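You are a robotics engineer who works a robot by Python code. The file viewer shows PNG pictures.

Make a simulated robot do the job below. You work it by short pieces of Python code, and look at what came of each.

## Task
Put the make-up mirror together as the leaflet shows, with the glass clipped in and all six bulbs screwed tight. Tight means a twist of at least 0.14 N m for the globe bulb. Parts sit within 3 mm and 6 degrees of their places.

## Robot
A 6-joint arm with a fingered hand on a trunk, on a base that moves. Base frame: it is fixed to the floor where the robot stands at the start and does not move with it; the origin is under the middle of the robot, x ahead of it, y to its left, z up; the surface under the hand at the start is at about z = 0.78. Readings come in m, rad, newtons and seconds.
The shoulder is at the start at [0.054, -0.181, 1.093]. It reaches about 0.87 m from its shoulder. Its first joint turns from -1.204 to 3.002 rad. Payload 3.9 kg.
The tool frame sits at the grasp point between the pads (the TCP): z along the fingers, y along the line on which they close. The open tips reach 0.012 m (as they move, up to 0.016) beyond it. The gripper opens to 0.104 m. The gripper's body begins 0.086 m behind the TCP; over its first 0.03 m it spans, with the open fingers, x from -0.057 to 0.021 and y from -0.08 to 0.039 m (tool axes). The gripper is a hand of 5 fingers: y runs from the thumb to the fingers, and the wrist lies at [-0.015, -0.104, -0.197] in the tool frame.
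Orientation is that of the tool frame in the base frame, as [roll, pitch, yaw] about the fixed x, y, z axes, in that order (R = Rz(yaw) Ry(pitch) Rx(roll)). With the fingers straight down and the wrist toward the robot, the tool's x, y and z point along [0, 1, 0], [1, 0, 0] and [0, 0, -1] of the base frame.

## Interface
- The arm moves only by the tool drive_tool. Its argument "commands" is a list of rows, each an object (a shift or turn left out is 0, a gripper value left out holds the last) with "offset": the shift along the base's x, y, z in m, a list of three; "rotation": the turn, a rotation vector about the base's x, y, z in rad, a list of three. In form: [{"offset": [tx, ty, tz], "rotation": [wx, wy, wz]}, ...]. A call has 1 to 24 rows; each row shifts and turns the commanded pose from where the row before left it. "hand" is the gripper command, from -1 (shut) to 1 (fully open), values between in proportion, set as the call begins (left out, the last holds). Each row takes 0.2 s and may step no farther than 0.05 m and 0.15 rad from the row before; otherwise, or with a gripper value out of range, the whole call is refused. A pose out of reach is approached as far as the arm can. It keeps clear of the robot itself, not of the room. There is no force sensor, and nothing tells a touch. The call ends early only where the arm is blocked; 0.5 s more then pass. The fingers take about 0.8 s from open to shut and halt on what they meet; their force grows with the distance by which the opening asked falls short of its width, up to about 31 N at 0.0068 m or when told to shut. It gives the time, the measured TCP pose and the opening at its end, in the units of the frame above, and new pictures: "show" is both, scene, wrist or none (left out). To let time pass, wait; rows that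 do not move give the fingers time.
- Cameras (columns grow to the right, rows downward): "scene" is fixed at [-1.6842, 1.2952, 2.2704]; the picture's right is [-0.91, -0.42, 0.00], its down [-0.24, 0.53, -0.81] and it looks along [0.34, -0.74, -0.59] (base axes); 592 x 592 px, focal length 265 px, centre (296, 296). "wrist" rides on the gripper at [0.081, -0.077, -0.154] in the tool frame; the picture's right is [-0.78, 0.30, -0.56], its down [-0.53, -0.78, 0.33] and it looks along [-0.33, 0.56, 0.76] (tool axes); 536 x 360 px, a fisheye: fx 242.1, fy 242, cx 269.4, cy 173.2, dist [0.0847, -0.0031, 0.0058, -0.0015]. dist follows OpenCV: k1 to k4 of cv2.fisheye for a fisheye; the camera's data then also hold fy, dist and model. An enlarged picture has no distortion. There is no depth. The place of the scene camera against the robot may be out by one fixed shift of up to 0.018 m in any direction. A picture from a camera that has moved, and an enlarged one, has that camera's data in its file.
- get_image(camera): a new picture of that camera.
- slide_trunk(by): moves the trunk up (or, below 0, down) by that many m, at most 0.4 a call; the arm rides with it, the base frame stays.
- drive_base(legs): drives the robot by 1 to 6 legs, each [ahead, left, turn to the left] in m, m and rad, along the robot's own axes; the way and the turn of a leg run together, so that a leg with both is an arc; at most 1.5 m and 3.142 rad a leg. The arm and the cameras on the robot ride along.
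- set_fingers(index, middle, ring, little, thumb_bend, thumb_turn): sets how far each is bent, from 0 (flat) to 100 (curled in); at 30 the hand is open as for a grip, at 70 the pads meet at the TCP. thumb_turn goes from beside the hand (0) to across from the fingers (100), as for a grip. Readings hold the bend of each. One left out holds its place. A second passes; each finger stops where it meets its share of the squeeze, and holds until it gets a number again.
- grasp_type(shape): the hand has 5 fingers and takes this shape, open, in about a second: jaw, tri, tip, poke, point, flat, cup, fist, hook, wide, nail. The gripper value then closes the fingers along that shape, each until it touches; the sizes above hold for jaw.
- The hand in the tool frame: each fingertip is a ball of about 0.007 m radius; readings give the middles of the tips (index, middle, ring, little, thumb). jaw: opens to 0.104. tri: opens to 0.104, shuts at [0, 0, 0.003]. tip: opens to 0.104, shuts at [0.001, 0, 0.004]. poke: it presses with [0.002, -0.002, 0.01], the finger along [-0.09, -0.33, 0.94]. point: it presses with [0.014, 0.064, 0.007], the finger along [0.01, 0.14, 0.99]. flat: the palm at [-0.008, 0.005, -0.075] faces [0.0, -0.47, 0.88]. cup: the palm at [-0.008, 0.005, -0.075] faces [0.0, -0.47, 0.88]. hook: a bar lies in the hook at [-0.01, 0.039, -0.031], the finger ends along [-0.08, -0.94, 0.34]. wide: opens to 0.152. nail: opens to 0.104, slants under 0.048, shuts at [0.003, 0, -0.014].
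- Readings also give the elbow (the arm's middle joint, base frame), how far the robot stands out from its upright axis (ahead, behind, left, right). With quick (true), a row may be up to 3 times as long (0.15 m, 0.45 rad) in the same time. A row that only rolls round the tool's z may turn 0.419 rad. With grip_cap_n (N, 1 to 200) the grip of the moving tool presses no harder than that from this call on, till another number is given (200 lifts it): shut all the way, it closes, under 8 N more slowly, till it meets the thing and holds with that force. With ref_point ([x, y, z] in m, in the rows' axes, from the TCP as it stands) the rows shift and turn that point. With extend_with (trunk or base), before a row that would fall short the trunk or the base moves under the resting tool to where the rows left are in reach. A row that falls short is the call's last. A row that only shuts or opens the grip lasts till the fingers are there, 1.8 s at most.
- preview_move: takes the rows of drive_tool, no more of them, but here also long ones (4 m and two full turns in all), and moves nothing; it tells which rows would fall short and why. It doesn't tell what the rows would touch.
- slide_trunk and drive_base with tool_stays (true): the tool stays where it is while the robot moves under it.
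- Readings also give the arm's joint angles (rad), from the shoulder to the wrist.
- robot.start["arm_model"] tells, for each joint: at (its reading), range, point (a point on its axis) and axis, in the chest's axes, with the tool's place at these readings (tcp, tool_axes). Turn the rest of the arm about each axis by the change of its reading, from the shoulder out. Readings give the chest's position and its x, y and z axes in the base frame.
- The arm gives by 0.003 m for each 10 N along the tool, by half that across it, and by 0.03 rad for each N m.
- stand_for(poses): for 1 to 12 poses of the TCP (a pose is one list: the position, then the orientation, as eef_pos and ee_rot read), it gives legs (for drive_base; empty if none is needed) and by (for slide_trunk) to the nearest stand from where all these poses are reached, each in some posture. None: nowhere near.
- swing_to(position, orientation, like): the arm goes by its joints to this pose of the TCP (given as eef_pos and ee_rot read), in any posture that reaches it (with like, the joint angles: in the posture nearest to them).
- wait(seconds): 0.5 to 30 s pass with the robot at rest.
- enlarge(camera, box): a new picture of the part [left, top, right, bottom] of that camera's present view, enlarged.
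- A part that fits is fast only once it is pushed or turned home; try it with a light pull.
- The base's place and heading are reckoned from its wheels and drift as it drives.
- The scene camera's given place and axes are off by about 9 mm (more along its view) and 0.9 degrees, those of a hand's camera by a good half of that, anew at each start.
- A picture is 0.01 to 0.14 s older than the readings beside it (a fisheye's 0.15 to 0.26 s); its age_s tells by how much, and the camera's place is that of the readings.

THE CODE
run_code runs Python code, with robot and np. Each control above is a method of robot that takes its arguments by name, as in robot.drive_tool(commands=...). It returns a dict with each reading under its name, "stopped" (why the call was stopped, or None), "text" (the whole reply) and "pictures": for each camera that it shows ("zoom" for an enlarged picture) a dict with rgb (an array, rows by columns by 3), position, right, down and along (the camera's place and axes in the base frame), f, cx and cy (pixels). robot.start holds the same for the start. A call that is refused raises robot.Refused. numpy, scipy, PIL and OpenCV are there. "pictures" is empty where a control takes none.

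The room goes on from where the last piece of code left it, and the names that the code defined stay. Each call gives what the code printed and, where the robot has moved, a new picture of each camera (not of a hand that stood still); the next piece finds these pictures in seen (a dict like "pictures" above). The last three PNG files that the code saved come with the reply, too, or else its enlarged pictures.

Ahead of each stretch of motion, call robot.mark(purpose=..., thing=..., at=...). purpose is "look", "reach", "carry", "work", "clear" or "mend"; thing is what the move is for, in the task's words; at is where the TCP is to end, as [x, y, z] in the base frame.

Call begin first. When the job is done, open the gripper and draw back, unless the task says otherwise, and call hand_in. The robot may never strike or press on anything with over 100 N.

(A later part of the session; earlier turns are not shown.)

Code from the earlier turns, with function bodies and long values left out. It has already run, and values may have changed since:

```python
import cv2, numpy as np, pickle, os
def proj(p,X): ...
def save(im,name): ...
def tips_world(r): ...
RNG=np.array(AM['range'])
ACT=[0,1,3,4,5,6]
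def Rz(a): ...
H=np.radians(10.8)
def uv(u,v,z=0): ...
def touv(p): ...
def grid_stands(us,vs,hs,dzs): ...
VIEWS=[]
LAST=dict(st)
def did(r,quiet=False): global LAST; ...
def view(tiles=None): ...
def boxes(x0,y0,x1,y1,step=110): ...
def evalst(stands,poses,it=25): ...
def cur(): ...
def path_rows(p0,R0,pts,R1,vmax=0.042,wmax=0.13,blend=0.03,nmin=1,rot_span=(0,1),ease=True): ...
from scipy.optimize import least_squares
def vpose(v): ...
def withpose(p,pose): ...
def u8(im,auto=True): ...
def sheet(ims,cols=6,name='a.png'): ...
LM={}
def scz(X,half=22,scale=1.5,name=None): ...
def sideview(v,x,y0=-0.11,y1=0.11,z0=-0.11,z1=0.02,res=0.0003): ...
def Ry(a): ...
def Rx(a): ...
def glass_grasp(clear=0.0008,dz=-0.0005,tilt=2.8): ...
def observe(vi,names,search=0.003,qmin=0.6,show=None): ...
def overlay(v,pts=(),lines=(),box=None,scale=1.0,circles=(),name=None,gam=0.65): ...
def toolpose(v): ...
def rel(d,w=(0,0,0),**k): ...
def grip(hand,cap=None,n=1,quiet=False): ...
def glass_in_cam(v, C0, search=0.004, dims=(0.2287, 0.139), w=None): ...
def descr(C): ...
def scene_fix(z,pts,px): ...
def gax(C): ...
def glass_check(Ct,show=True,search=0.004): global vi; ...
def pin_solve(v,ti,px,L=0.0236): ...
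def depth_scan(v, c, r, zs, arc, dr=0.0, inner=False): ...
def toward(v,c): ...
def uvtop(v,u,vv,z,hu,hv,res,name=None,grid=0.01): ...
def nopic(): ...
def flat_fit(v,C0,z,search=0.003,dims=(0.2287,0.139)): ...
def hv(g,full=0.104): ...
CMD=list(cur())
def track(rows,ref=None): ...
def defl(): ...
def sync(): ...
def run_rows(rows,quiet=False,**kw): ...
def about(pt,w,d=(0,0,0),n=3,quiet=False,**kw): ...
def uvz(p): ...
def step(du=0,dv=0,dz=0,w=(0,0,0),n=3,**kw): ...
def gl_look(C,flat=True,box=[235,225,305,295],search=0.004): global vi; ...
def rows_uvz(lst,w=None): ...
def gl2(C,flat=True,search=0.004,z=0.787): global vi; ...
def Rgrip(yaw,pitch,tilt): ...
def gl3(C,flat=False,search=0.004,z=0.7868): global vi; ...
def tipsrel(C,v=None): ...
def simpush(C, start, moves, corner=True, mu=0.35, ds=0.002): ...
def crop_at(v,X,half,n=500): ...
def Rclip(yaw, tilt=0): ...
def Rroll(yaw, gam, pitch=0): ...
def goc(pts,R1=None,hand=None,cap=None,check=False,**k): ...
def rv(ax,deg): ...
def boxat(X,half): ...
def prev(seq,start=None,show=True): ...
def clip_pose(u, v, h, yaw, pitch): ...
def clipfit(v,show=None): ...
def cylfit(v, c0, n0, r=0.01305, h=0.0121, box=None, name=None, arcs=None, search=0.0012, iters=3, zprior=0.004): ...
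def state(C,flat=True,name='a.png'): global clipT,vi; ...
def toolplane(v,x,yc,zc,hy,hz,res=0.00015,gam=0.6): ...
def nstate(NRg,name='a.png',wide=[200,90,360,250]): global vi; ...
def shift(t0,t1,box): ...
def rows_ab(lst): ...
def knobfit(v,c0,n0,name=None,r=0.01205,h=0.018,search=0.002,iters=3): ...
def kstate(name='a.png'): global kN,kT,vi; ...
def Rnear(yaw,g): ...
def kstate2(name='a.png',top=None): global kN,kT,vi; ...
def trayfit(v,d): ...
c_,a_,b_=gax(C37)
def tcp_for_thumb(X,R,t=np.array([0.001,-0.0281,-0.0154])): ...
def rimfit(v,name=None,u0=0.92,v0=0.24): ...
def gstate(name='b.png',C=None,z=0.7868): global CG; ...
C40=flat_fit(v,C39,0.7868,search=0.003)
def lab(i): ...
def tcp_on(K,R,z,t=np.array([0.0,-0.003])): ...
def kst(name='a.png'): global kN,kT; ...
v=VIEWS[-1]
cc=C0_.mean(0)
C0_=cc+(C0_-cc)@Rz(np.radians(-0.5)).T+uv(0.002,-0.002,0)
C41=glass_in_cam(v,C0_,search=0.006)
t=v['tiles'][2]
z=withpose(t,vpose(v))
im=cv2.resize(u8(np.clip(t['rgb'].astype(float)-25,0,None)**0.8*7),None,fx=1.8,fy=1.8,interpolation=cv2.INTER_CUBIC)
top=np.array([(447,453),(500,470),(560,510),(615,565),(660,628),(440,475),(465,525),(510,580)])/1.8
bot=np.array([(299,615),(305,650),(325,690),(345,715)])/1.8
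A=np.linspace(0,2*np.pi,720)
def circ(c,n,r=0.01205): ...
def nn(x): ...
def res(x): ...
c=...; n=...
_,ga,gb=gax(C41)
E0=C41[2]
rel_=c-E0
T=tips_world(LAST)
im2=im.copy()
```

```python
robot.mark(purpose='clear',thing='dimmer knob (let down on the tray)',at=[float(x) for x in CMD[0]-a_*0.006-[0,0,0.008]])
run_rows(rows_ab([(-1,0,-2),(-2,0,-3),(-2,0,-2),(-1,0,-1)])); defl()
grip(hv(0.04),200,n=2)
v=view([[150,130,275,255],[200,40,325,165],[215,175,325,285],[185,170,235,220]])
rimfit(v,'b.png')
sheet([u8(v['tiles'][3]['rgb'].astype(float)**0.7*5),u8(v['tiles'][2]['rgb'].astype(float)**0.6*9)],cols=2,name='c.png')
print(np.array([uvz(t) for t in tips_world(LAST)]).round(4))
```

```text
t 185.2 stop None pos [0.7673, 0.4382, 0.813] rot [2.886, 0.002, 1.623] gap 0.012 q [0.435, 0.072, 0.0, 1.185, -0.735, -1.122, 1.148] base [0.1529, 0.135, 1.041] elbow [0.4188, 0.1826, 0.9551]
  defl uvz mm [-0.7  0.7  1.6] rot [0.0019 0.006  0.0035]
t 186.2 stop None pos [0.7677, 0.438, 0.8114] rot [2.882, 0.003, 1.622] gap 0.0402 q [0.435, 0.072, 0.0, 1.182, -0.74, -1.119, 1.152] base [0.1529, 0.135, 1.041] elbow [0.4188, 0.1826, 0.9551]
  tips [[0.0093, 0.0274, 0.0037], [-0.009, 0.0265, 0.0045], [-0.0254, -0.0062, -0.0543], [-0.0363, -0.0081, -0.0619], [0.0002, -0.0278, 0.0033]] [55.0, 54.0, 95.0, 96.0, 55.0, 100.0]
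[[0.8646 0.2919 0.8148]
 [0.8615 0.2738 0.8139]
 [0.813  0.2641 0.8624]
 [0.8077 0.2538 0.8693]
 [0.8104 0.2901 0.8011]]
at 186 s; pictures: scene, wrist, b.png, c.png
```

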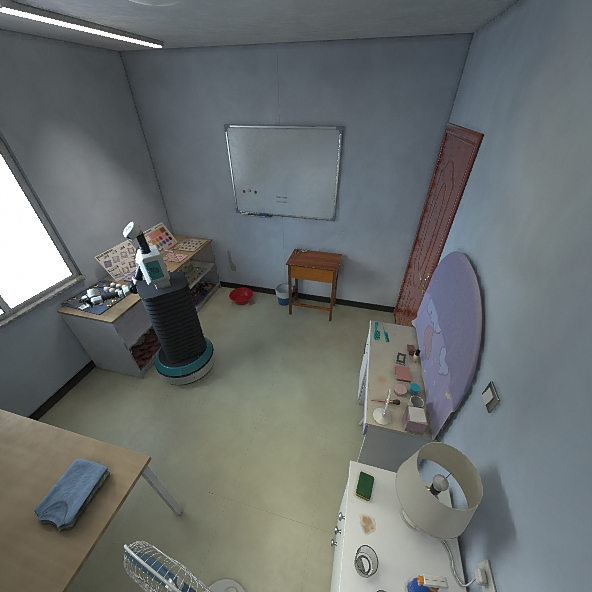

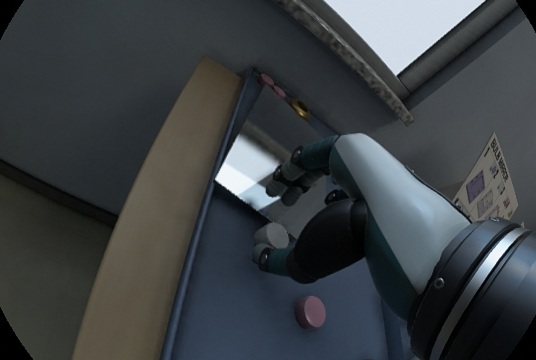

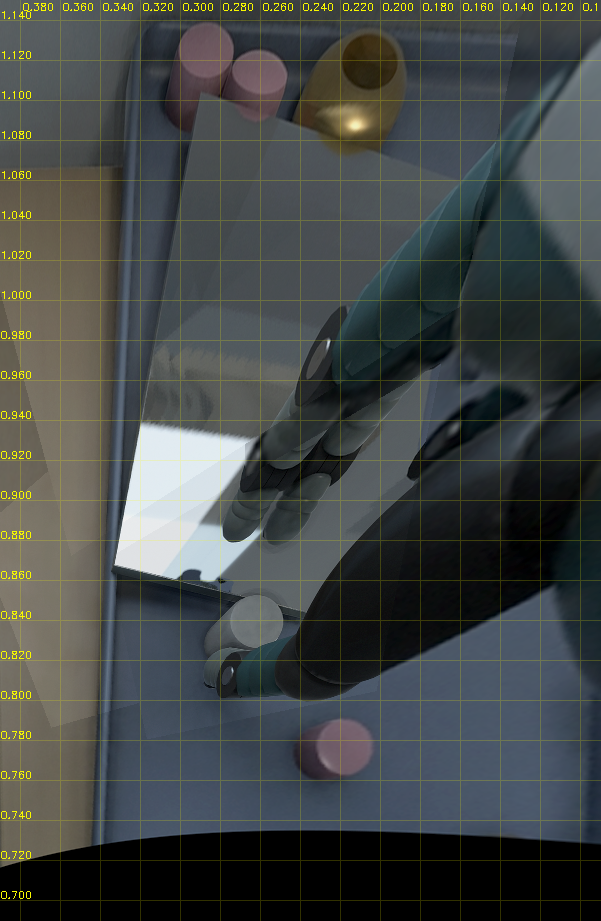

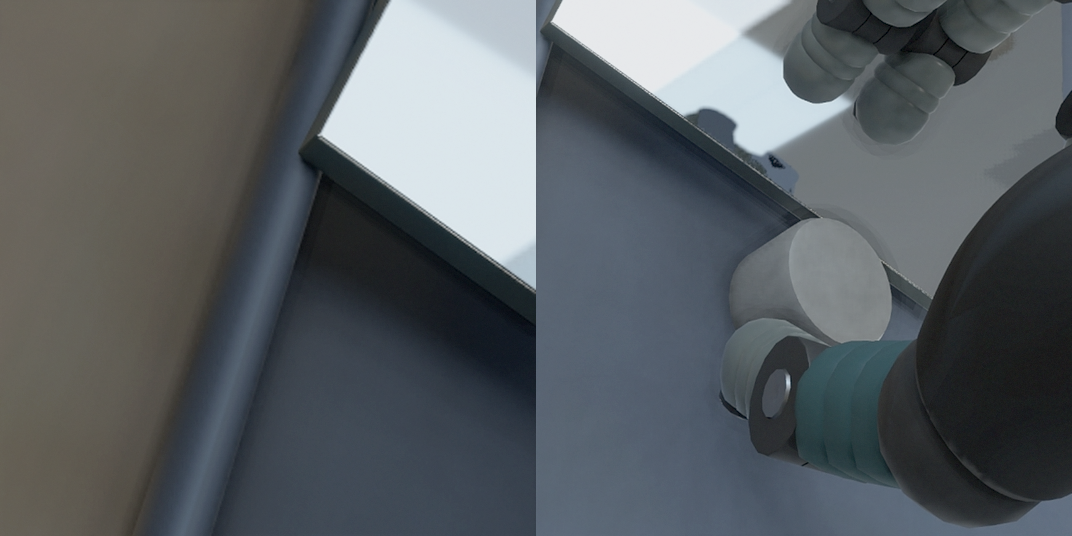

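```python
for i in range(8): print(i,VIEWS[i]['r']['time'],uvz(np.array(VIEWS[i]['r']['eef_pos'])).round(3),len(VIEWS[i]['tiles']))
save(u8(uvtop(VIEWS[1],0.83,0.11,0.79,0.27,0.24,0.0006,grid=0.02).astype(float)*1.3),'a.png')
save(u8(uvtop(VIEWS[2],0.83,0.11,0.79,0.27,0.24,0.0006,grid=0.02).astype(float)*1.3),'b.png')
zz=scz(uv(0.98,0.14,0.79),half=18,scale=1.5,name='c.png')
print({k:uvz(x).round(4).tolist() for k,x in LM.items()})
```

```text
0 0.0 [ 0.559 -0.246  0.983] 24
1 1.8 [ 0.56  -0.246  1.082] 12
2 4.4 [0.767 0.251 1.082] 6
3 8.3 [0.814 0.191 0.931] 9
4 8.8 [0.814 0.191 0.931] 10
5 10.0 [0.814 0.191 0.931] 2
6 10.5 [0.814 0.191 0.931] 2
7 12.7 [0.81  0.193 0.817] 11
{'b1': [0.8037, 0.0448, 0.8355], 'b2': [0.734, 0.0439, 0.8355], 'b3': [0.6643, 0.0429, 0.8355], 'b4': [0.8048, -0.03, 0.8355], 'b5': [0.7351, -0.0309, 0.8355], 'b6': [0.6654, -0.0319, 0.8355], 'black': [0.9947, 0.1052, 0.7979], 'clipA': [1.0322, 0.2798, 0.7948], 'clipB': [0.9557, 0.2682, 0.7948], 'clipC': [0.9428, -0.0338, 0.7948], 'gFL': [0.9297, 0.2635, 0.8018], 'gFR': [0.9259, 0.1241, 0.803], 'gNR': [0.6981, 0.1288, 0.7873], 'rA': [1.0133, 0.2117, 0.7976], 'rB': [1.0252, -0.0058, 0.7976], 'rC': [0.9026, 0.0754, 0.7976], 'rD': [0.8826, -0.0405, 0.7976], 'rE': [0.6542, 0.1126, 0.7976], 'silver': [0.8565, 0.0333, 0.8007], 'clipD': [0.6596, 0.2382, 0.7948], 'gNL': [0.701, 0.2674, 0.7882], 'rF': [0.6358, 0.1807, 0.7976], 'eFL': [0.8463, -0.2187, 0.8034], 'eFR': [0.846, -0.3599, 0.8034], 'eNL': [0.6159, -0.2181, 0.8034], 'eNR': [0.6152, -0.3599, 0.8034], 'k1': [0.5741, -0.2891, 0.8111], 'k2': [0.5713, -0.3511, 0.816], 'oFL': [0.8765, -0.1452, 0.8034], 'oFR': [0.8759, -0.4344, 0.8034], 'oNL': [0.5476, -0.1446, 0.8034], 'oNR': [0.5471, -0.434, 0.8034], 'pfl': [0.854, -0.2479, 0.8107], 'pfr': [0.8539, -0.3314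, 0.8107], 'pnl': [0.6091, -0.2474, 0.8107], 'pnr': [0.609, -0.3312, 0.8107], 'sLf': [0.8296, -0.1761, 0.8211], 'sLm': [0.732, -0.176, 0.8211], 'sLn': [0.6343, -0.1757, 0.8211], 'sRf': [0.8293, -0.4034, 0.8211], 'sRm': [0.7316, -0.4034, 0.8211], 'sRn': [0.6339, -0.4034, 0.8211]}
at 186 s; pictures: a.png, b.png, c.png
```

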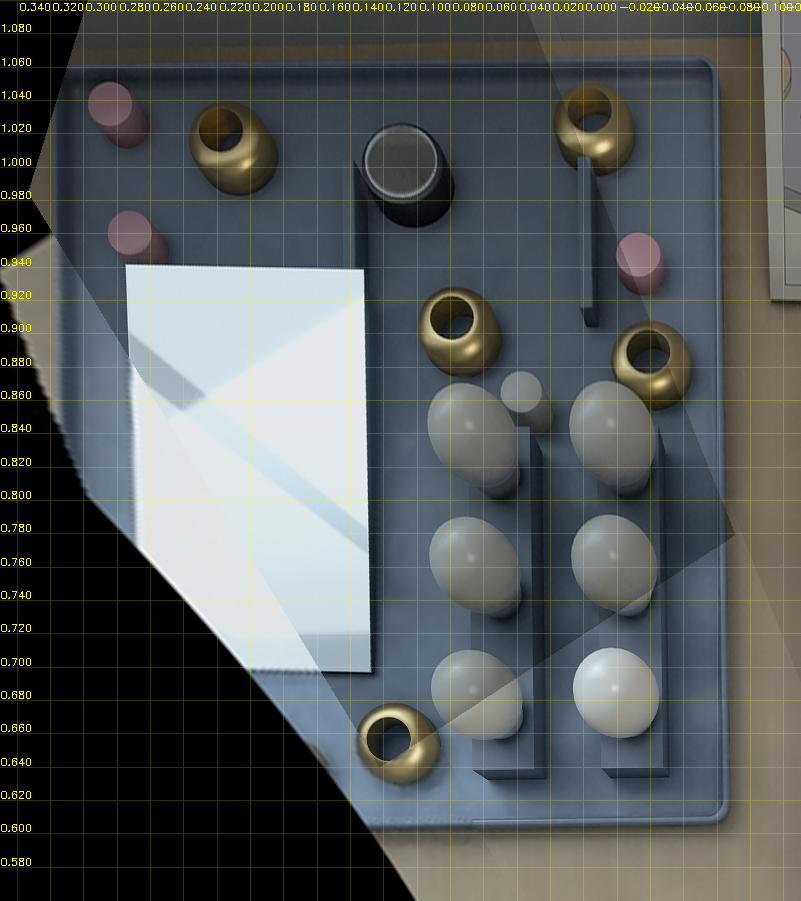

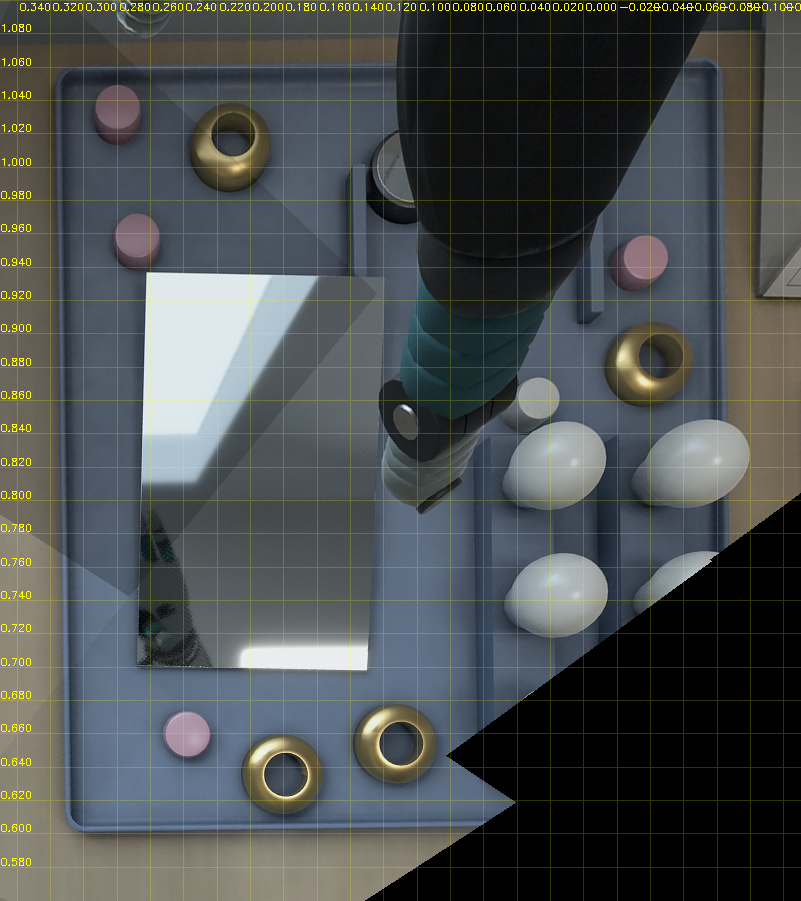

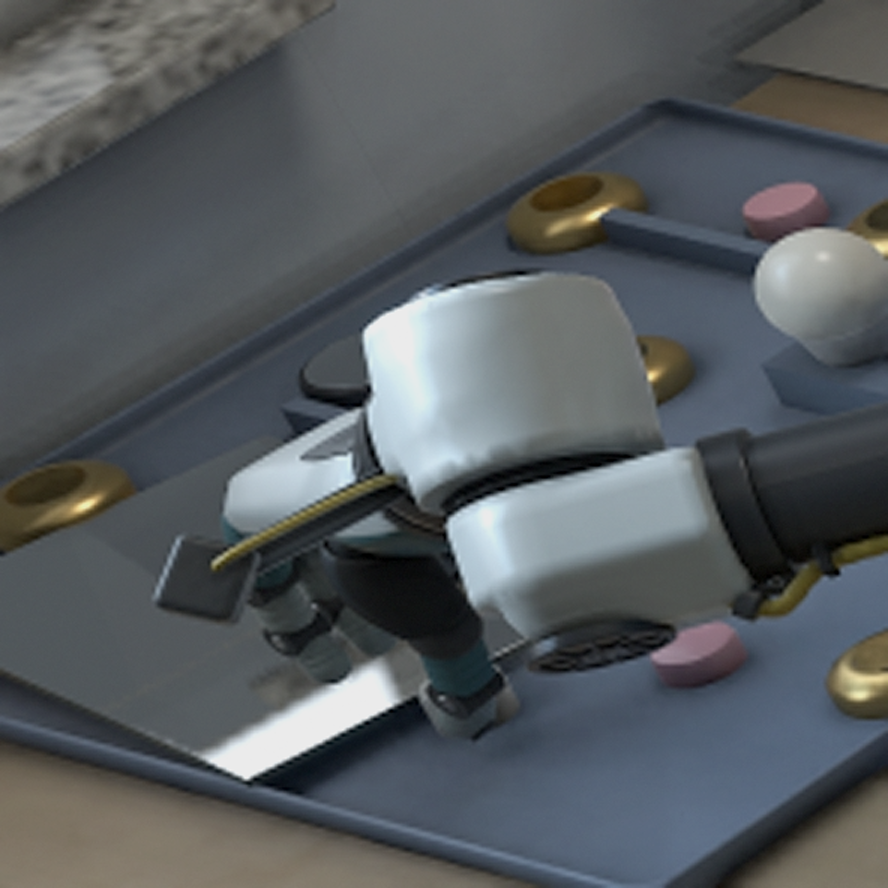

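```python
_,ga,gb=gax(C41); ga_=ga*[1,1,0]; ga_/=np.linalg.norm(ga_); gb_=np.cross([0,0,1.],ga_)
gy=np.degrees(np.arctan2(*touv(ga_)[::-1])); print(gy)
Rp=Rclip(gy+3.5)
pP=C41[2]+ga_*0.090-gb_*0.0155; pP[2]=0.7935
pE=pP+uv(0,0.062,0)
ok=prev([(CMD[0]+[0,0,0.03],CMD[1]),(pP+[0,0,0.04],Rp),(pP,Rp),(pE,Rclip(gy+3.5+7))])
if ok:
    robot.mark(purpose='reach',thing='glass (right edge, to push it over the rim)',at=[float(x) for x in pP])
    goc([CMD[0]+[0,0,0.03],pP+[0,0,0.04]],Rp,blend=0.02,rot_span=(0.2,1))
    did(robot.grasp_type(shape='tip'))
    goc([pP+[0,0,0.018]],hand=hv(0.085),nmin=3)
    v=view(boxes(170,40,420,340,125))
    T=tips_world(LAST); print(LAST['fingertips'])
    C42=glass_in_cam(v,C41,search=0.004); print(np.array([uvz(c) for c in C42]).round(4)); descr(C42)
    for k in(0,1,4): r_=T[k]-C42[2]; print(k,(np.array([r_@ga_,r_@gb_,T[k][2]-0.7827])*1000).round(1))
    save(u8(uvtop(v,0.96,0.2,0.7868,0.16,0.15,0.0004,grid=0.02).astype(float)*1.3),'b.png')
```

```text
-10.125762113536616
every row is in reach
t 187.9 stop None pos [0.8669, 0.3387, 0.8327] rot [-3.139, -0.003, 1.649] gap 0.0402 q [0.49, 0.443, 0.0, 1.204, -0.08, -1.253, 0.859] base [0.1529, 0.135, 1.041] elbow [0.5205, 0.1261, 0.9962]
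  n 6
  defl uvz mm [-1.5 -0.1 -0.8] rot [0.0033 0.0022 0.0054]
t 188.8 stop None pos [0.8666, 0.3388, 0.8326] rot [-3.139, -0.001, 1.647] gap 0.098 q [0.49, 0.442, 0.0, 1.204, -0.084, -1.253, 0.86] base [0.1529, 0.135, 1.041] elbow [0.5218, 0.1278, 0.9938]
t 190.0 stop None pos [0.867, 0.3398, 0.8104] rot [-3.137, -0.001, 1.647] gap 0.0881 q [0.489, 0.424, 0.0, 1.138, -0.103, -1.185, 0.874] base [0.1529, 0.135, 1.041] elbow [0.5165, 0.1276, 0.9903]
  n 3
  defl uvz mm [-1.2  1.  -1.1] rot [0.0015 0.0044 0.0034]
[[0.0001, 0.0471, 0.0065], [-0.0095, -0.0036, -0.0469], [-0.0254, -0.0062, -0.0543], [-0.0363, -0.0081, -0.0619], [-0.0001, -0.0498, 0.0025]]
edges q [0.9, 0.78, 0.74, 0.96] res [ 0.2  0.2 -0.4  0.   0.2 -0.  -0.  -0.4]
[[1.0818 0.2951 0.7968]
 [1.0566 0.1587 0.7883]
 [0.8317 0.2    0.7904]
 [0.8569 0.3365 0.7989]]
c [0.8934 0.4225 0.7936] yaw 0.39 pitch -0.53 roll 3.50
0 [134.3 -10.4  21. ]
1 [ 84.6 -23.3  74.6]
4 [ 37.7 -16.9  25.4]
at 190 s; pictures: scene, wrist, b.png
```

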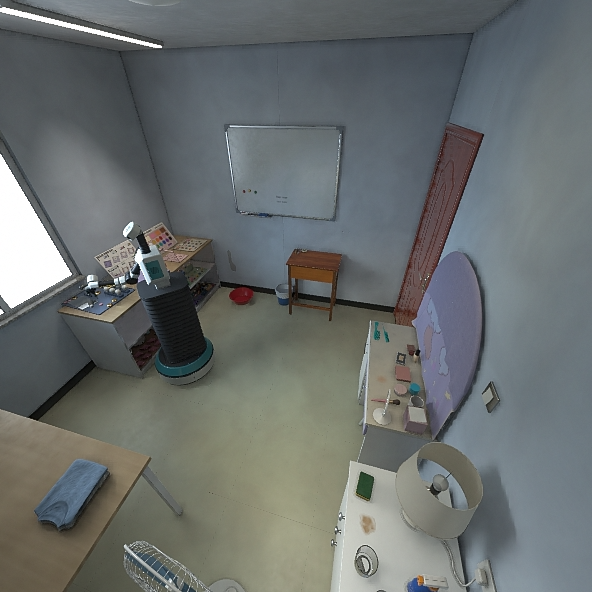

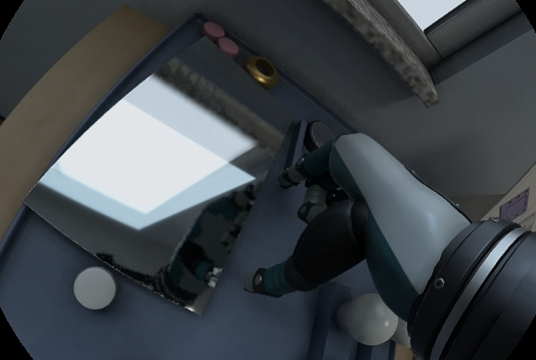

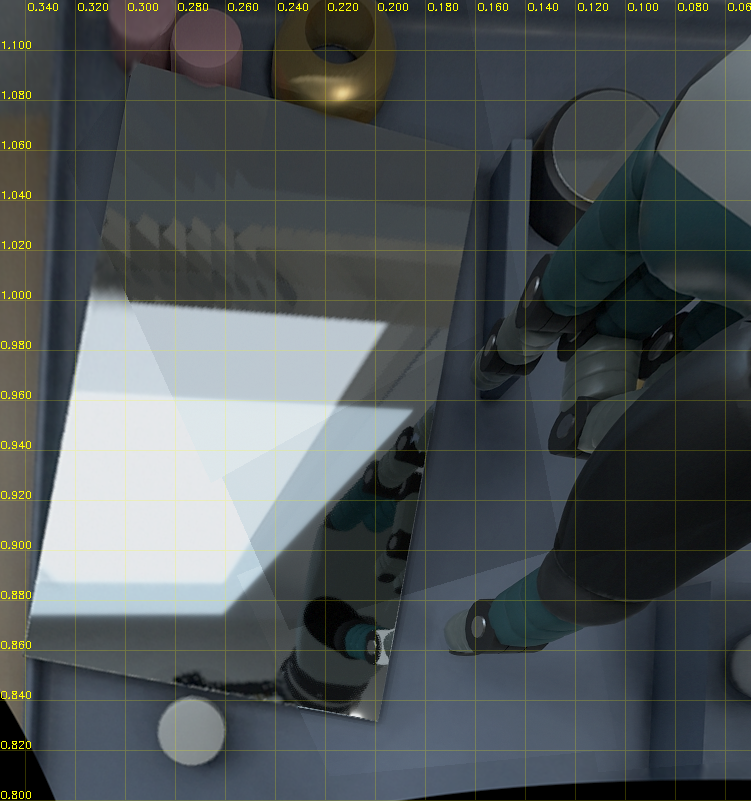

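```python
def tipsin(C,ks=(0,1,4)):
    T=tips_world(LAST); _,a,b=gax(C); a=a*[1,1,0]; a/=np.linalg.norm(a); b=np.cross([0,0,1.],a)
    for k in ks: r_=T[k]-C[2]; print(' tip',k,(np.array([r_@a,r_@b,T[k][2]-0.7827])*1000).round(1))
gy=-10.4; ga_=uv(np.cos(np.radians(gy)),np.sin(np.radians(gy)),0); gb_=np.cross([0,0,1.],ga_)
T=tips_world(LAST); p0,R0=cur()
R1=Rnear(gy-0.5,1.2)
ti=np.array([0.0,0.0471,0.0060])
Xi=T[0].copy(); Xi[2]=0.7827+0.0078
p1=Xi-R1@ti
off=CMD[0]-p0; off[2]=0
robot.mark(purpose='work',thing='glass (pushed over the tray rim)',at=[float(x) for x in p1+gb_*0.025])
rows=path_rows(*CMD,[p1+off],R1,nmin=3)+path_rows(p1,R1,[p1+gb_*0.025],R1,vmax=0.008)
run_rows(rows); defl()
v=view(boxes(20,20,330,330,160))
C43=glass_in_cam(v,C42+gb_*0.019+[[0,0,.001],[0,0,0],[0,0,0],[0,0,.001]],search=0.006); print(np.array([uvz(c) for c in C43]).round(4)); descr(C43); tipsin(C43,(0,4))
save(u8(uvtop(v,0.96,0.26,0.7927,0.18,0.15,0.0004,grid=0.02).astype(float)*1.3),'b.png')
```

```text
t 192.1 stop None pos [0.8678, 0.3686, 0.7942] rot [3.126, -0.004, 1.571] gap 0.0844 q [0.588, 0.344, 0.0, 0.949, -0.244, -1.119, 0.979] base [0.1529, 0.135, 1.041] elbow [0.5107, 0.1686, 0.9992]
  defl uvz mm [ 0.   0.8 -1.3] rot [0.0049 0.0045 0.002 ]
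edges q [0.9, 0.78, 0.94, 0.96] res [-0.  -0.1 -0.   0.1  0.5 -0.6 -0.2  0.4]
[[1.0866 0.3114 0.7976]
 [1.0592 0.1754 0.7878]
 [0.835  0.2205 0.7898]
 [0.8624 0.3564 0.7996]]
c [0.894  0.4413 0.7937] yaw -0.57 pitch -0.48 roll 4.04
 tip 0 [139.   -3.3   8. ]
 tip 4 [38.3 -4.1  7.5]
at 192 s; pictures: scene, wrist, b.png
```

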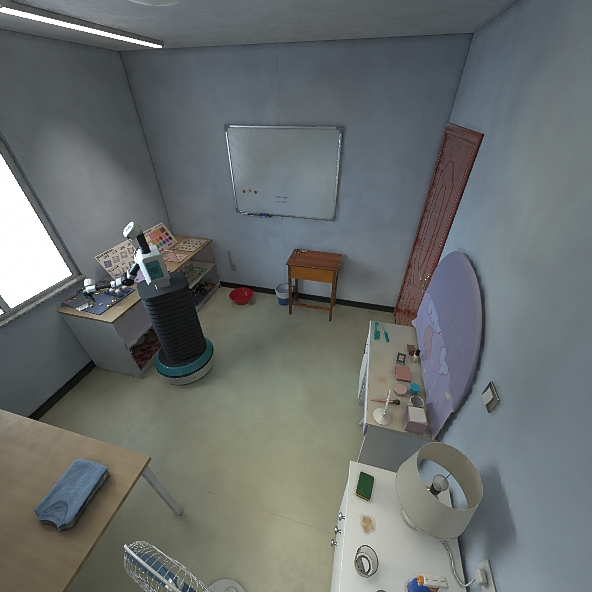

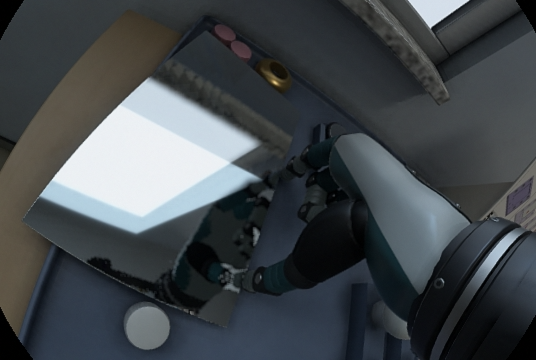

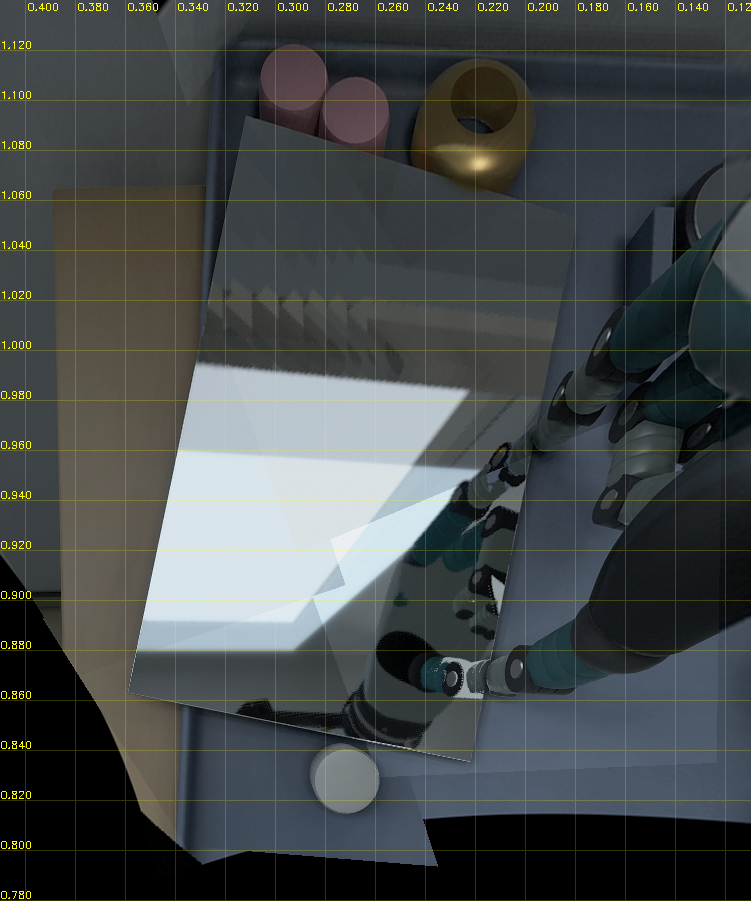

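```python
T=tips_world(LAST); p0,R0=cur(); print(uvz(T[0]))
dv=0.2345-uvz(T[0])[1]
R1=Rz(np.radians(8))@CMD[1]; ti=(T[0]-p0)@R0
p1=CMD[0]+CMD[1]@ti+uv(-0.001,dv,0.0008)-R1@ti
robot.mark(purpose='work',thing='glass (pushed over the tray rim)',at=[float(x) for x in p1])
if prev([(p1,R1)]):
    goc([p1],R1,vmax=0.008,rot_span=(0,0.8))
    v=view(boxes(20,20,330,330,160))
    cc=C43.mean(0); G=cc+(C43-cc)@Rz(np.radians(6)).T+uv(-0.001,dv-0.002,0); G[:,2]=[0.801,0.787,0.788,0.802]
    C44=glass_in_cam(v,G,search=0.008); C44=glass_in_cam(v,C44,search=0.003); print(np.array([uvz(c) for c in C44]).round(4)); descr(C44); tipsin(C44,(0,4))
    save(u8(uvtop(v,0.96,0.28,0.7927,0.18,0.15,0.0004,grid=0.02).astype(float)*1.3),'b.png')
```

```text
[0.9706 0.1899 0.7907]
every row is in reach
t 194.0 stop None pos [0.8573, 0.4057, 0.7958] rot [3.12, -0.005, 1.711] gap 0.0875 q [0.635, 0.3, 0.0, 0.901, -0.244, -1.045, 0.864] base [0.1529, 0.135, 1.041] elbow [0.5055, 0.1859, 1.0062]
  n 7
  defl uvz mm [-1.5  1.5 -0.5] rot [ 0.005  -0.0009  0.0023]
edges q [0.98, 0.74, 0.92, 0.74] res [ 0.1  0.3 -0.5  0.1  0.5 -0.3 -0.1 -0.3]
edges q [0.98, 0.72, 0.92, 0.74] res [ 0.1  0.3 -0.5  0.1  0.5 -0.3 -0.2 -0.2]
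[[1.0744 0.3663 0.8022]
 [1.0607 0.2287 0.7878]
 [0.8332 0.2511 0.7893]
 [0.8468 0.3887 0.8037]]
c [0.879  0.4819 0.7957] yaw 5.19 pitch -0.39 roll 5.95
 tip 0 [135.9  -2.5   9.9]
 tip 4 [35.7 -7.7  9.1]
at 194 s; pictures: scene, wrist, b.png
```

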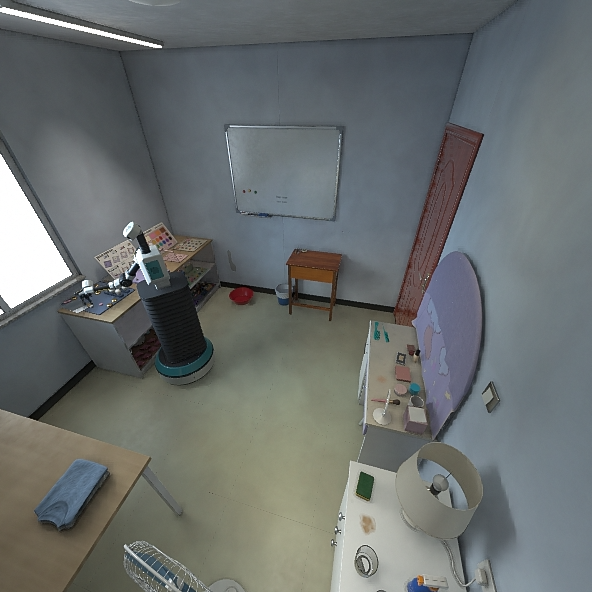

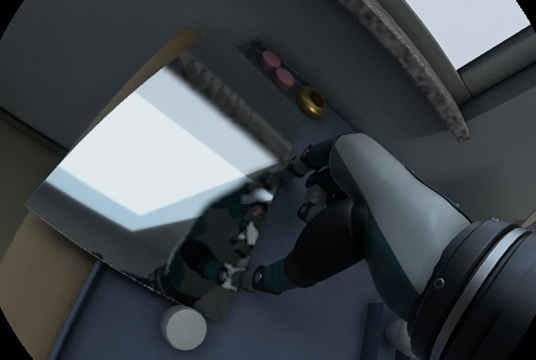

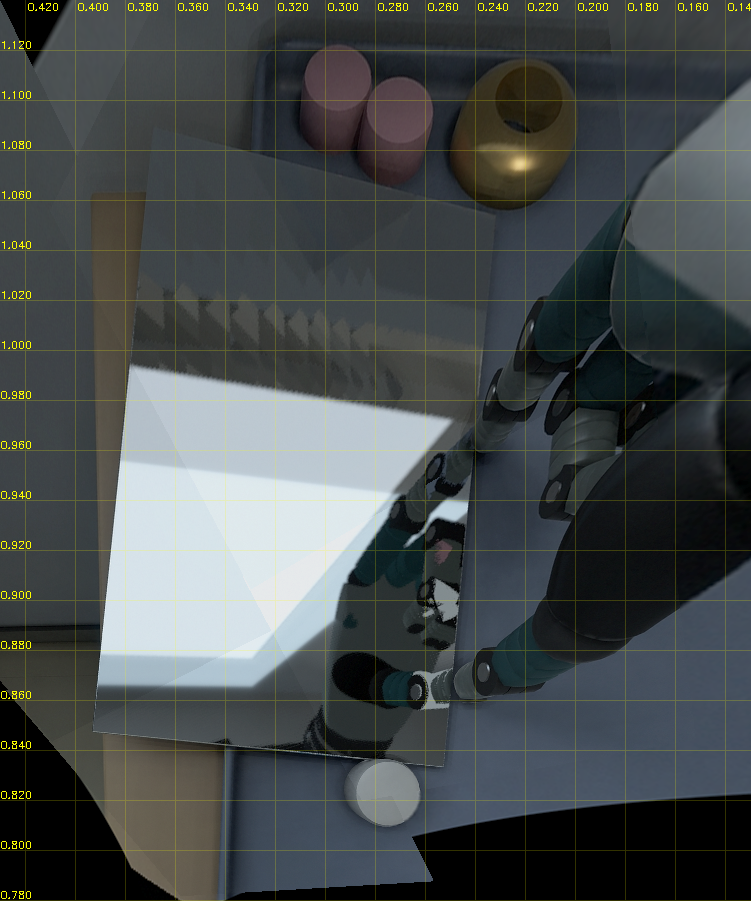

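```python
for R,p in ((Rclip(-3),0.03),(Rnear(-3,12),-0.06),(Rclip(30),0.03),(Rclip(60),0.0)):
    a=uv(0.682,0.245,0.7915)-R@np.array([0,p,0.003]); 
    prev([(CMD[0]+[0,0,0.04],CMD[1]),(a+[0,0,0.04],R),(a,R),(a+uv(-0.086,-0.008,0),R)])
def Rrho(yaw,rho): # psi=+90 hand, fingers under the left edge; rho = tilt of tool z toward the right
    ex=Rz(H+np.radians(yaw))[:,0]; return rv(ex,-rho)@Rclip(yaw+90)
R=Rrho(0,55); print([np.r_[touv(R[:,i]),R[2,i]].round(2) for i in range(3)])
B=[(uv(0.886,0.42,0.81),Rrho(-1,55)),(uv(0.886,0.378,0.80),Rrho(-1,55)),(uv(0.886,0.33,0.88),Rrho(-1,35)),(uv(0.886,0.25,0.93),Rrho(-1,0)),(uv(0.84,0.25,1.02),Rrho(-1,0))]
Cc=[(uv(0.731,-0.35,1.02),Rrho(0,0)),(uv(0.731,-0.35,0.93),Rrho(0,0)),(uv(0.731,-0.27,0.89),Rrho(0,40)),(uv(0.731,-0.232,0.82),Rrho(0,50)),(uv(0.731,-0.20,0.84),Rrho(0,45))]
S,G=grid_stands([0.1,0.15,0.195],np.arange(-0.5,0.61,0.1),np.arange(-30,101,15),[-0.15,-0.05,0.05,0.15,0.24])
mB,eB,qB=evalst(S,B); mC,eC,qC=evalst(S,Cc)
for nm,m in(('B',mB.min(1)),('C',mC.min(1)),('BC',np.minimum(mB.min(1),mC.min(1)))):
    print(nm,(m>0.05).sum())
    for i in np.argsort(-m)[:8]: print('  ',G[i].round(3),m[i].round(2),qB[i,1].round(2),qC[i,3].round(2))
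```

```text
would fall short: row 2, 3, 4 (row 2: the arm would meet the robot's body; short by 0.031 m and 0.0 rad; another posture of the arm reaches the last pose; with extend_with the robot looks for a place from which the rows are in reach)
would fall short: row 4 (row 4: the arm would meet the robot's body; short by 0.06 m and 0.0 rad; another posture of the arm reaches the last pose; with extend_with the robot looks for a place from which the rows are in reach)
would fall short: row 4 (row 4: the arm would meet the robot's body; short by 0.068 m and 0.0 rad; no clear posture reaches the last pose from here; it does with the base 0.071 m ahead and 0.071 to the left; it does with the tool turned by [-0.175, 0.192, 0.0]
every row is in reach
[array([-1.,  0., -0.]), array([ 0.  ,  0.57, -0.82]), array([ 0.  , -0.82, -0.57])]
B 0
   [  0.1   -0.5  -30.    -0.15] -1.0 [0. 0. 0. 0. 0. 0. 0.] [0. 0. 0. 0. 0. 0. 0.]
   [  0.1   -0.5  -30.    -0.05] -1.0 [0. 0. 0. 0. 0. 0. 0.] [0. 0. 0. 0. 0. 0. 0.]
   [  0.1   -0.5  -30.     0.05] -1.0 [0. 0. 0. 0. 0. 0. 0.] [0. 0. 0. 0. 0. 0. 0.]
   [  0.1   -0.5  -30.     0.15] -1.0 [0. 0. 0. 0. 0. 0. 0.] [0. 0. 0. 0. 0. 0. 0.]
   [  0.1   -0.5  -30.     0.24] -1.0 [0. 0. 0. 0. 0. 0. 0.] [0. 0. 0. 0. 0. 0. 0.]
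   [  0.1   -0.5  -15.    -0.15] -1.0 [0. 0. 0. 0. 0. 0. 0.] [0. 0. 0. 0. 0. 0. 0.]
   [  0.1   -0.5  -15.    -0.05] -1.0 [0. 0. 0. 0. 0. 0. 0.] [0. 0. 0. 0. 0. 0. 0.]
   [  0.1   -0.5  -15.     0.05] -1.0 [0. 0. 0. 0. 0. 0. 0.] [0. 0. 0. 0. 0. 0. 0.]
C 11
   [ 0.15 -0.   30.    0.24] 0.26 [0. 0. 0. 0. 0. 0. 0.] [ 0.41  0.37  0.    1.03  0.13 -1.56 -1.22]
   [ 0.15 -0.1  30.    0.24] 0.21 [0. 0. 0. 0. 0. 0. 0.] [ 0.54  0.18  0.    0.91 -0.05 -1.56 -1.15]
   [ 0.195 -0.1   15.     0.24 ] 0.19 [0. 0. 0. 0. 0. 0. 0.] [ 0.59 -0.09  0.    0.84 -0.29 -1.51 -1.23]
   [ 0.195 -0.    15.     0.24 ] 0.19 [0. 0. 0. 0. 0. 0. 0.] [ 0.51  0.09  0.    0.98 -0.15 -1.54 -1.35]
   [ 0.195 -0.2   30.     0.24 ] 0.13 [0. 0. 0. 0. 0. 0. 0.] [ 0.53 -0.02  0.    0.96 -0.21 -1.61 -1.03]
   [ 0.195  0.1   30.     0.24 ] 0.1 [0. 0. 0. 0. 0. 0. 0.] [ 0.11  0.6   0.    1.3   0.39 -1.55 -1.19]
   [ 0.1  -0.   30.    0.15] 0.09 [0. 0. 0. 0. 0. 0. 0.] [ 0.6   0.43  0.    1.03  0.14 -1.73 -1.29]
   [ 0.1  -0.2  30.    0.15] 0.08 [0. 0. 0. 0. 0. 0. 0.] [ 0.9   0.06  0.    0.62 -0.16 -1.61 -1.1 ]
BC 0
   [  0.1   -0.5  -30.    -0.15] -1.0 [0. 0. 0. 0. 0. 0. 0.] [0. 0. 0. 0. 0. 0. 0.]
   [  0.1   -0.5  -30.    -0.05] -1.0 [0. 0. 0. 0. 0. 0. 0.] [0. 0. 0. 0. 0. 0. 0.]
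   [  0.1   -0.5  -30.     0.05] -1.0 [0. 0. 0. 0. 0. 0. 0.] [0. 0. 0. 0. 0. 0. 0.]
   [  0.1   -0.5  -30.     0.15] -1.0 [0. 0. 0. 0. 0. 0. 0.] [0. 0. 0. 0. 0. 0. 0.]
   [  0.1   -0.5  -30.     0.24] -1.0 [0. 0. 0. 0. 0. 0. 0.] [0. 0. 0. 0. 0. 0. 0.]
   [  0.1   -0.5  -15.    -0.15] -1.0 [0. 0. 0. 0. 0. 0. 0.] [0. 0. 0. 0. 0. 0. 0.]
   [  0.1   -0.5  -15.    -0.05] -1.0 [0. 0. 0. 0. 0. 0. 0.] [0. 0. 0. 0. 0. 0. 0.]
   [  0.1   -0.5  -15.     0.05] -1.0 [0. 0. 0. 0. 0. 0. 0.] [0. 0. 0. 0. 0. 0. 0.]
at 194 s; pictures: scene, wrist
```

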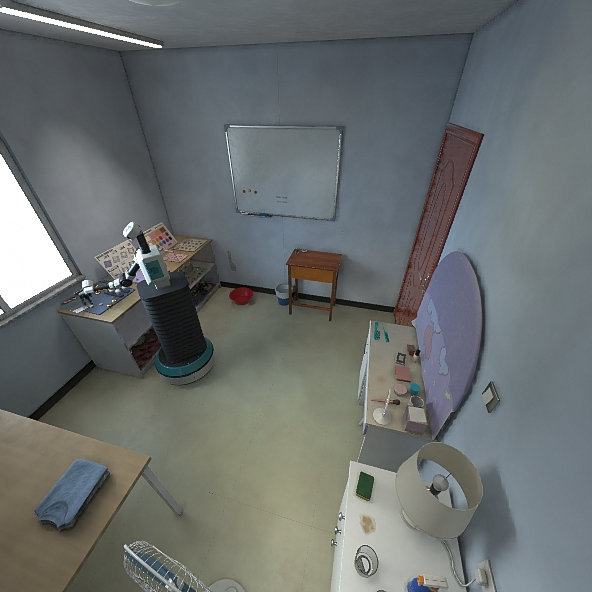

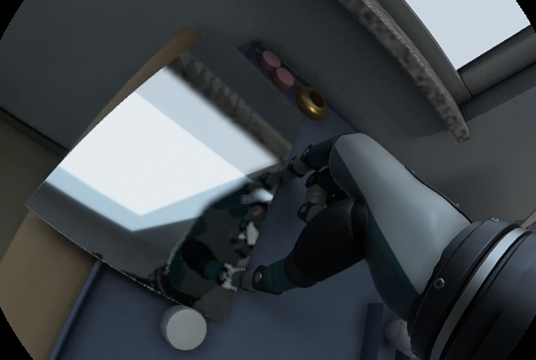

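```python
print(RNG.round(2), ACT)
def okbase(G,r=0.312):
    u,v=G[:,0],G[:,1]
    du=np.maximum(0.507-u,0); dv=np.maximum(v-0.388,0)
    return (np.hypot(du,dv)>=r)&(u<0.75)
S,G=grid_stands([0.1,0.15,0.195,0.25,0.3,0.4,0.5],np.arange(0.1,0.91,0.1),np.arange(-60,101,15),[-0.1,0.0,0.08,0.16,0.24]); k=okbase(G); S,G=S[k],G[k]; print(len(S))
for ps in ([B[1]],[B[0],B[1]],B[:3],B[:4],B):
    m,e,q=evalst(S,ps); m=m.min(1); print(len(ps),(m>0.05).sum())
    for i in np.argsort(-m)[:6]: print('  ',G[i].round(3),m[i].round(2),q[i,min(1,len(ps)-1)].round(2),q[i,-1].round(2))
```

```text
[[-1.15  2.97]
 [-0.4   2.57]
 [ 0.    0.  ]
 [ 0.03  2.51]
 [-2.86  2.86]
 [-2.01  2.01]
 [-3.    3.  ]] [0, 1, 3, 4, 5, 6]
2200
1 194
   [ 0.4   0.7  45.    0.24] 0.59 [-0.53  0.91  0.    1.62  0.67 -1.32 -0.64] [-0.53  0.91  0.    1.62  0.67 -1.32 -0.64]
   [ 0.5   0.9  15.    0.16] 0.57 [-0.32  0.98  0.    1.68  0.66 -1.44 -1.14] [-0.32  0.98  0.    1.68  0.66 -1.44 -1.14]
   [ 0.5   0.8  30.    0.24] 0.56 [-0.59  0.87  0.    1.72  0.55 -1.29 -0.8 ] [-0.59  0.87  0.    1.72  0.55 -1.29 -0.8 ]
   [ 0.4   0.8  30.    0.16] 0.55 [-0.34  1.03  0.    1.65  0.76 -1.46 -0.91] [-0.34  1.03  0.    1.65  0.76 -1.46 -0.91]
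   [ 0.25  0.7  45.    0.08] 0.53 [-0.48  1.53  0.    1.51  1.32 -1.23 -0.73] [-0.48  1.53  0.    1.51  1.32 -1.23 -0.73]
   [ 0.3   0.7  45.    0.16] 0.51 [-0.29  1.07  0.    1.47  0.86 -1.45 -0.8 ] [-0.29  1.07  0.    1.47  0.86 -1.45 -0.8 ]
2 157
   [ 0.5   0.8  30.    0.24] 0.56 [-0.59  0.87  0.    1.72  0.55 -1.29 -0.8 ] [-0.59  0.87  0.    1.72  0.55 -1.29 -0.8 ]
   [ 0.4   0.7  45.    0.24] 0.54 [-0.53  0.91  0.    1.62  0.67 -1.32 -0.64] [-0.53  0.91  0.    1.62  0.67 -1.32 -0.64]
   [ 0.25  0.6  60.    0.16] 0.49 [-0.56  1.28  0.    1.44  1.17 -1.23 -0.57] [-0.56  1.28  0.    1.44  1.17 -1.23 -0.57]
   [ 0.5   0.9  15.    0.24] 0.47 [-0.15  0.71  0.    1.38  0.42 -1.35 -1.34] [-0.15  0.71  0.    1.38  0.42 -1.35 -1.34]
   [ 0.3   0.8  45.    0.16] 0.45 [-0.62  1.31  0.    1.35  1.17 -1.09 -0.88] [-0.62  1.31  0.    1.35  1.17 -1.09 -0.88]
   [ 0.4   0.8  30.    0.24] 0.45 [-0.14  0.74  0.    1.34  0.48 -1.39 -1.12] [-0.14  0.74  0.    1.34  0.48 -1.39 -1.12]
3 57
   [ 0.5   0.9  15.    0.24] 0.47 [-0.15  0.71  0.    1.38  0.42 -1.35 -1.34] [-0.45  1.31  0.    1.44  1.41 -1.09 -1.46]
   [ 0.5   0.8  15.    0.24] 0.39 [-0.11  0.49  0.    1.54  0.19 -1.53 -1.28] [-0.47  1.26  0.    1.75  1.21 -1.15 -1.12]
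   [ 0.4   0.7  30.    0.24] 0.36 [-0.02  0.52  0.    1.42  0.25 -1.57 -1.08] [-0.58  1.37  0.    1.73  1.3  -1.01 -0.87]
   [0.5  0.9  0.   0.24] 0.34 [ 0.27  0.38  0.    1.13  0.06 -1.39 -1.66] [ 0.36  0.69  0.    1.18  0.68 -1.63 -1.8 ]
   [ 0.4   0.9  15.    0.16] 0.33 [ 0.25  0.69  0.    1.19  0.35 -1.54 -1.52] [ 0.33  1.01  0.    1.11  0.97 -1.64 -1.68]
   [ 0.5   0.7  15.    0.24] 0.32 [-0.03  0.22  0.    1.58 -0.08 -1.64 -1.3 ] [-0.26  0.89  0.    1.93  0.88 -1.53 -1.02]
4 7
   [ 0.5   0.7  15.    0.24] 0.32 [-0.03  0.22  0.    1.58 -0.08 -1.64 -1.3 ] [-0.62  1.6   0.    1.37  2.49 -1.09 -1.94]
   [ 0.4   0.7  30.    0.24] 0.25 [-0.02  0.52  0.    1.42  0.25 -1.57 -1.08] [-0.65  1.52  0.    0.97  2.61 -1.25 -2.05]
   [ 0.4   0.7  15.    0.24] 0.25 [ 0.31  0.22  0.    1.15 -0.1  -1.53 -1.36] [ 0.4   0.97  0.    0.94  1.5  -1.72 -1.75]
   [ 0.5   0.8  15.    0.24] 0.2 [-0.11  0.49  0.    1.54  0.19 -1.53 -1.28] [ 0.03  1.22  0.    0.85  1.87 -1.65 -2.01]
   [ 0.4   0.7  15.    0.16] 0.13 [ 0.29  0.26  0.    1.43 -0.06 -1.79 -1.39] [ 0.32  1.15  0.    1.16  1.71 -1.74 -1.57]
   [0.5  0.7  0.   0.24] 0.12 [ 0.19 -0.04  0.    1.35 -0.36 -1.55 -1.54] [ 0.34  0.83  0.    1.3   1.44 -1.8  -1.62]
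5 3
   [ 0.4   0.7  15.    0.24] 0.25 [ 0.31  0.22  0.    1.15 -0.1  -1.53 -1.36] [-0.28  1.57  0.    1.34  2.3  -1.33 -1.7 ]
   [0.5  0.7  0.   0.24] 0.12 [ 0.19 -0.04  0.    1.35 -0.36 -1.55 -1.54] [ 0.05  1.27  0.    1.63  1.91 -1.58 -1.47]
   [ 0.25  0.6  30.    0.16] 0.1 [ 0.69  0.34  0.    0.76 -0.03 -1.58 -1.26] [ 0.07  1.52  0.    1.2   2.14 -1.5  -1.41]
   [0.5  0.9  0.   0.16] -1.0 [ 0.23  0.47  0.    1.42  0.14 -1.65 -1.65] [0. 0. 0. 0. 0. 0. 0.]
   [0.5  0.9  0.   0.24] -1.0 [ 0.27  0.38  0.    1.13  0.06 -1.39 -1.66] [0. 0. 0. 0. 0. 0. 0.]
   [ 0.5  0.9 15.  -0.1] -1.0 [0. 0. 0. 0. 0. 0. 0.] [0. 0. 0. 0. 0. 0. 0.]
at 194 s; pictures: none, as the robot has not moved
```

```python
def setB(be,rho=52): 
    d=uv(-np.sin(np.radians(be)),np.cos(np.radians(be)),0)
    g=uv(0.886,0.378,0.80)
    return [(g,Rrho(be,rho)),(g+d*0.045+[0,0,0.01],Rrho(be,rho)),(uv(0.886,0.34,0.875),Rrho(be,rho)),(uv(0.85,0.33,0.99),Rrho(be,rho))]
def setC(be,rho=52):
    g=uv(0.731,-0.232,0.822); d=uv(-np.sin(np.radians(be)),np.cos(np.radians(be)),0)
    return [(g,Rrho(be,rho)),(uv(0.731,-0.28,0.90),Rrho(be,rho)),(uv(0.731,-0.25,0.99),Rrho(be,rho)),(g+[0,0,-0.008],Rrho(be,15)),(g+d*0.03+[0,0,0.04],Rrho(be,15))]
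S,G=grid_stands([0.05,0.12,0.195,0.25,0.32],np.arange(-0.5,0.71,0.1),np.arange(-15,101,15),[-0.05,0.05,0.15,0.24]); k=okbase(G); S,G=S[k],G[k]; print(len(S))
for be in (0,25,40):
    mB,eB,qB=evalst(S,setB(be)); mC,eC,qC=evalst(S,setC(be))
    for nm,m in(('B',mB.min(1)),('C',mC.min(1)),('BC',np.minimum(mB.min(1),mC.min(1)))):
        print(be,nm,(m>0.05).sum())
        for i in np.argsort(-m)[:5]:
            if m[i]>0: print('  ',G[i].round(3),m[i].round(2),qB[i,0].round(2) if 'B' in nm else '',qC[i,0].round(2) if 'C' in nm else '')
```

```text
1344
0 B 4
   [ 0.32  0.7  30.    0.24] 0.28 [ 0.3   0.51  0.    1.02  0.24 -1.45 -1.27] 
   [ 0.195  0.6   45.     0.15 ] 0.16 [ 0.57  0.68  0.    0.78  0.32 -1.55 -1.24] 
   [ 0.195  0.4   60.     0.15 ] 0.13 [ 0.54  0.66  0.    0.85  0.35 -1.65 -0.94] 
   [ 0.12  0.7  45.   -0.05] 0.12 [ 1.07  1.01  0.    0.7   0.34 -1.79 -1.57] 
   [ 0.32  0.7  15.    0.24] 0.01 [ 0.68  0.22  0.    0.57 -0.09 -1.3  -1.43] 
0 C 5
   [ 0.12 -0.   45.    0.24] 0.35  [ 0.15  0.68  0.    1.14  0.45 -1.52 -1.03]
   [ 0.195  0.1   30.     0.24 ] 0.19  [ 0.12  0.58  0.    1.29  0.34 -1.56 -1.19]
   [ 0.195 -0.5   90.     0.24 ] 0.19  [ 0.25  0.66  0.    1.05  0.57 -1.66 -0.31]
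   [ 0.05 -0.1  60.    0.24] 0.18  [ 0.27  0.77  0.    0.81  0.54 -1.43 -0.99]
   [ 0.12 -0.2  60.    0.24] 0.14  [ 0.19  0.61  0.    1.17  0.43 -1.63 -0.74]
0 BC 0
25 B 9
   [ 0.25  0.7  30.    0.15] 0.29 [ 0.36  0.61  0.    1.2   0.31 -1.57 -1.7 ] 
   [ 0.25  0.7  30.    0.24] 0.15 [ 0.47  0.49  0.    0.76  0.19 -1.25 -1.77] 
   [ 0.05  0.5  60.   -0.05] 0.13 [ 0.98  1.05  0.    0.77  0.44 -1.76 -1.71] 
   [ 0.195  0.4   60.     0.24 ] 0.12 [ 0.47  0.55  0.    0.69  0.25 -1.33 -1.33] 
   [ 0.195  0.6   45.     0.24 ] 0.09 [ 0.48  0.59  0.    0.63  0.27 -1.22 -1.62] 
25 C 12
   [ 0.12 -0.2  60.    0.24] 0.36  [ 0.05  0.61  0.    1.37  0.38 -1.59 -1.06]
   [ 0.195 -0.5   90.     0.24 ] 0.2  [ 0.16  0.62  0.    1.22  0.47 -1.65 -0.64]
   [ 0.12 -0.5  90.    0.24] 0.18  [ 0.37  0.67  0.    0.81  0.44 -1.5  -0.86]
   [ 0.05 -0.2  60.    0.24] 0.16  [ 0.32  0.61  0.    0.96  0.33 -1.46 -1.26]
   [ 0.05 -0.   45.    0.15] 0.14  [ 0.2   0.83  0.    1.29  0.55 -1.6  -1.43]
25 BC 0
40 B 12
   [ 0.25  0.7  30.    0.24] 0.25 [ 0.33  0.52  0.    0.95  0.26 -1.25 -1.98] 
   [ 0.195  0.7   30.     0.15 ] 0.18 [ 0.53  0.59  0.    0.94  0.27 -1.42 -2.06] 
   [ 0.195  0.5   45.     0.24 ] 0.17 [ 0.48  0.45  0.    0.78  0.15 -1.27 -1.74] 
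   [ 0.195  0.2   75.     0.15 ] 0.14 [ 0.48  0.65  0.    0.96  0.32 -1.6  -1.31] 
   [ 0.12  0.4  60.    0.15] 0.14 [ 0.6   0.67  0.    0.73  0.29 -1.42 -1.67] 
40 C 13
   [ 0.195 -0.1   45.     0.24 ] 0.31  [-0.12  0.46  0.    1.69  0.2  -1.6  -1.43]
   [ 0.195 -0.5   90.     0.24 ] 0.3  [ 0.08  0.61  0.    1.33  0.42 -1.64 -0.83]
   [ 0.12 -0.5  90.    0.24] 0.28  [ 0.23  0.68  0.    1.01  0.45 -1.5  -1.02]
   [ 0.12 -0.1  45.    0.15] 0.25  [ 0.06  0.65  0.    1.7   0.4  -1.76 -1.45]
   [ 0.05 -0.5  90.    0.15] 0.22  [ 0.33  0.87  0.    0.99  0.58 -1.61 -1.13]
40 BC 0
at 194 s; pictures: none, as the robot has not moved
```

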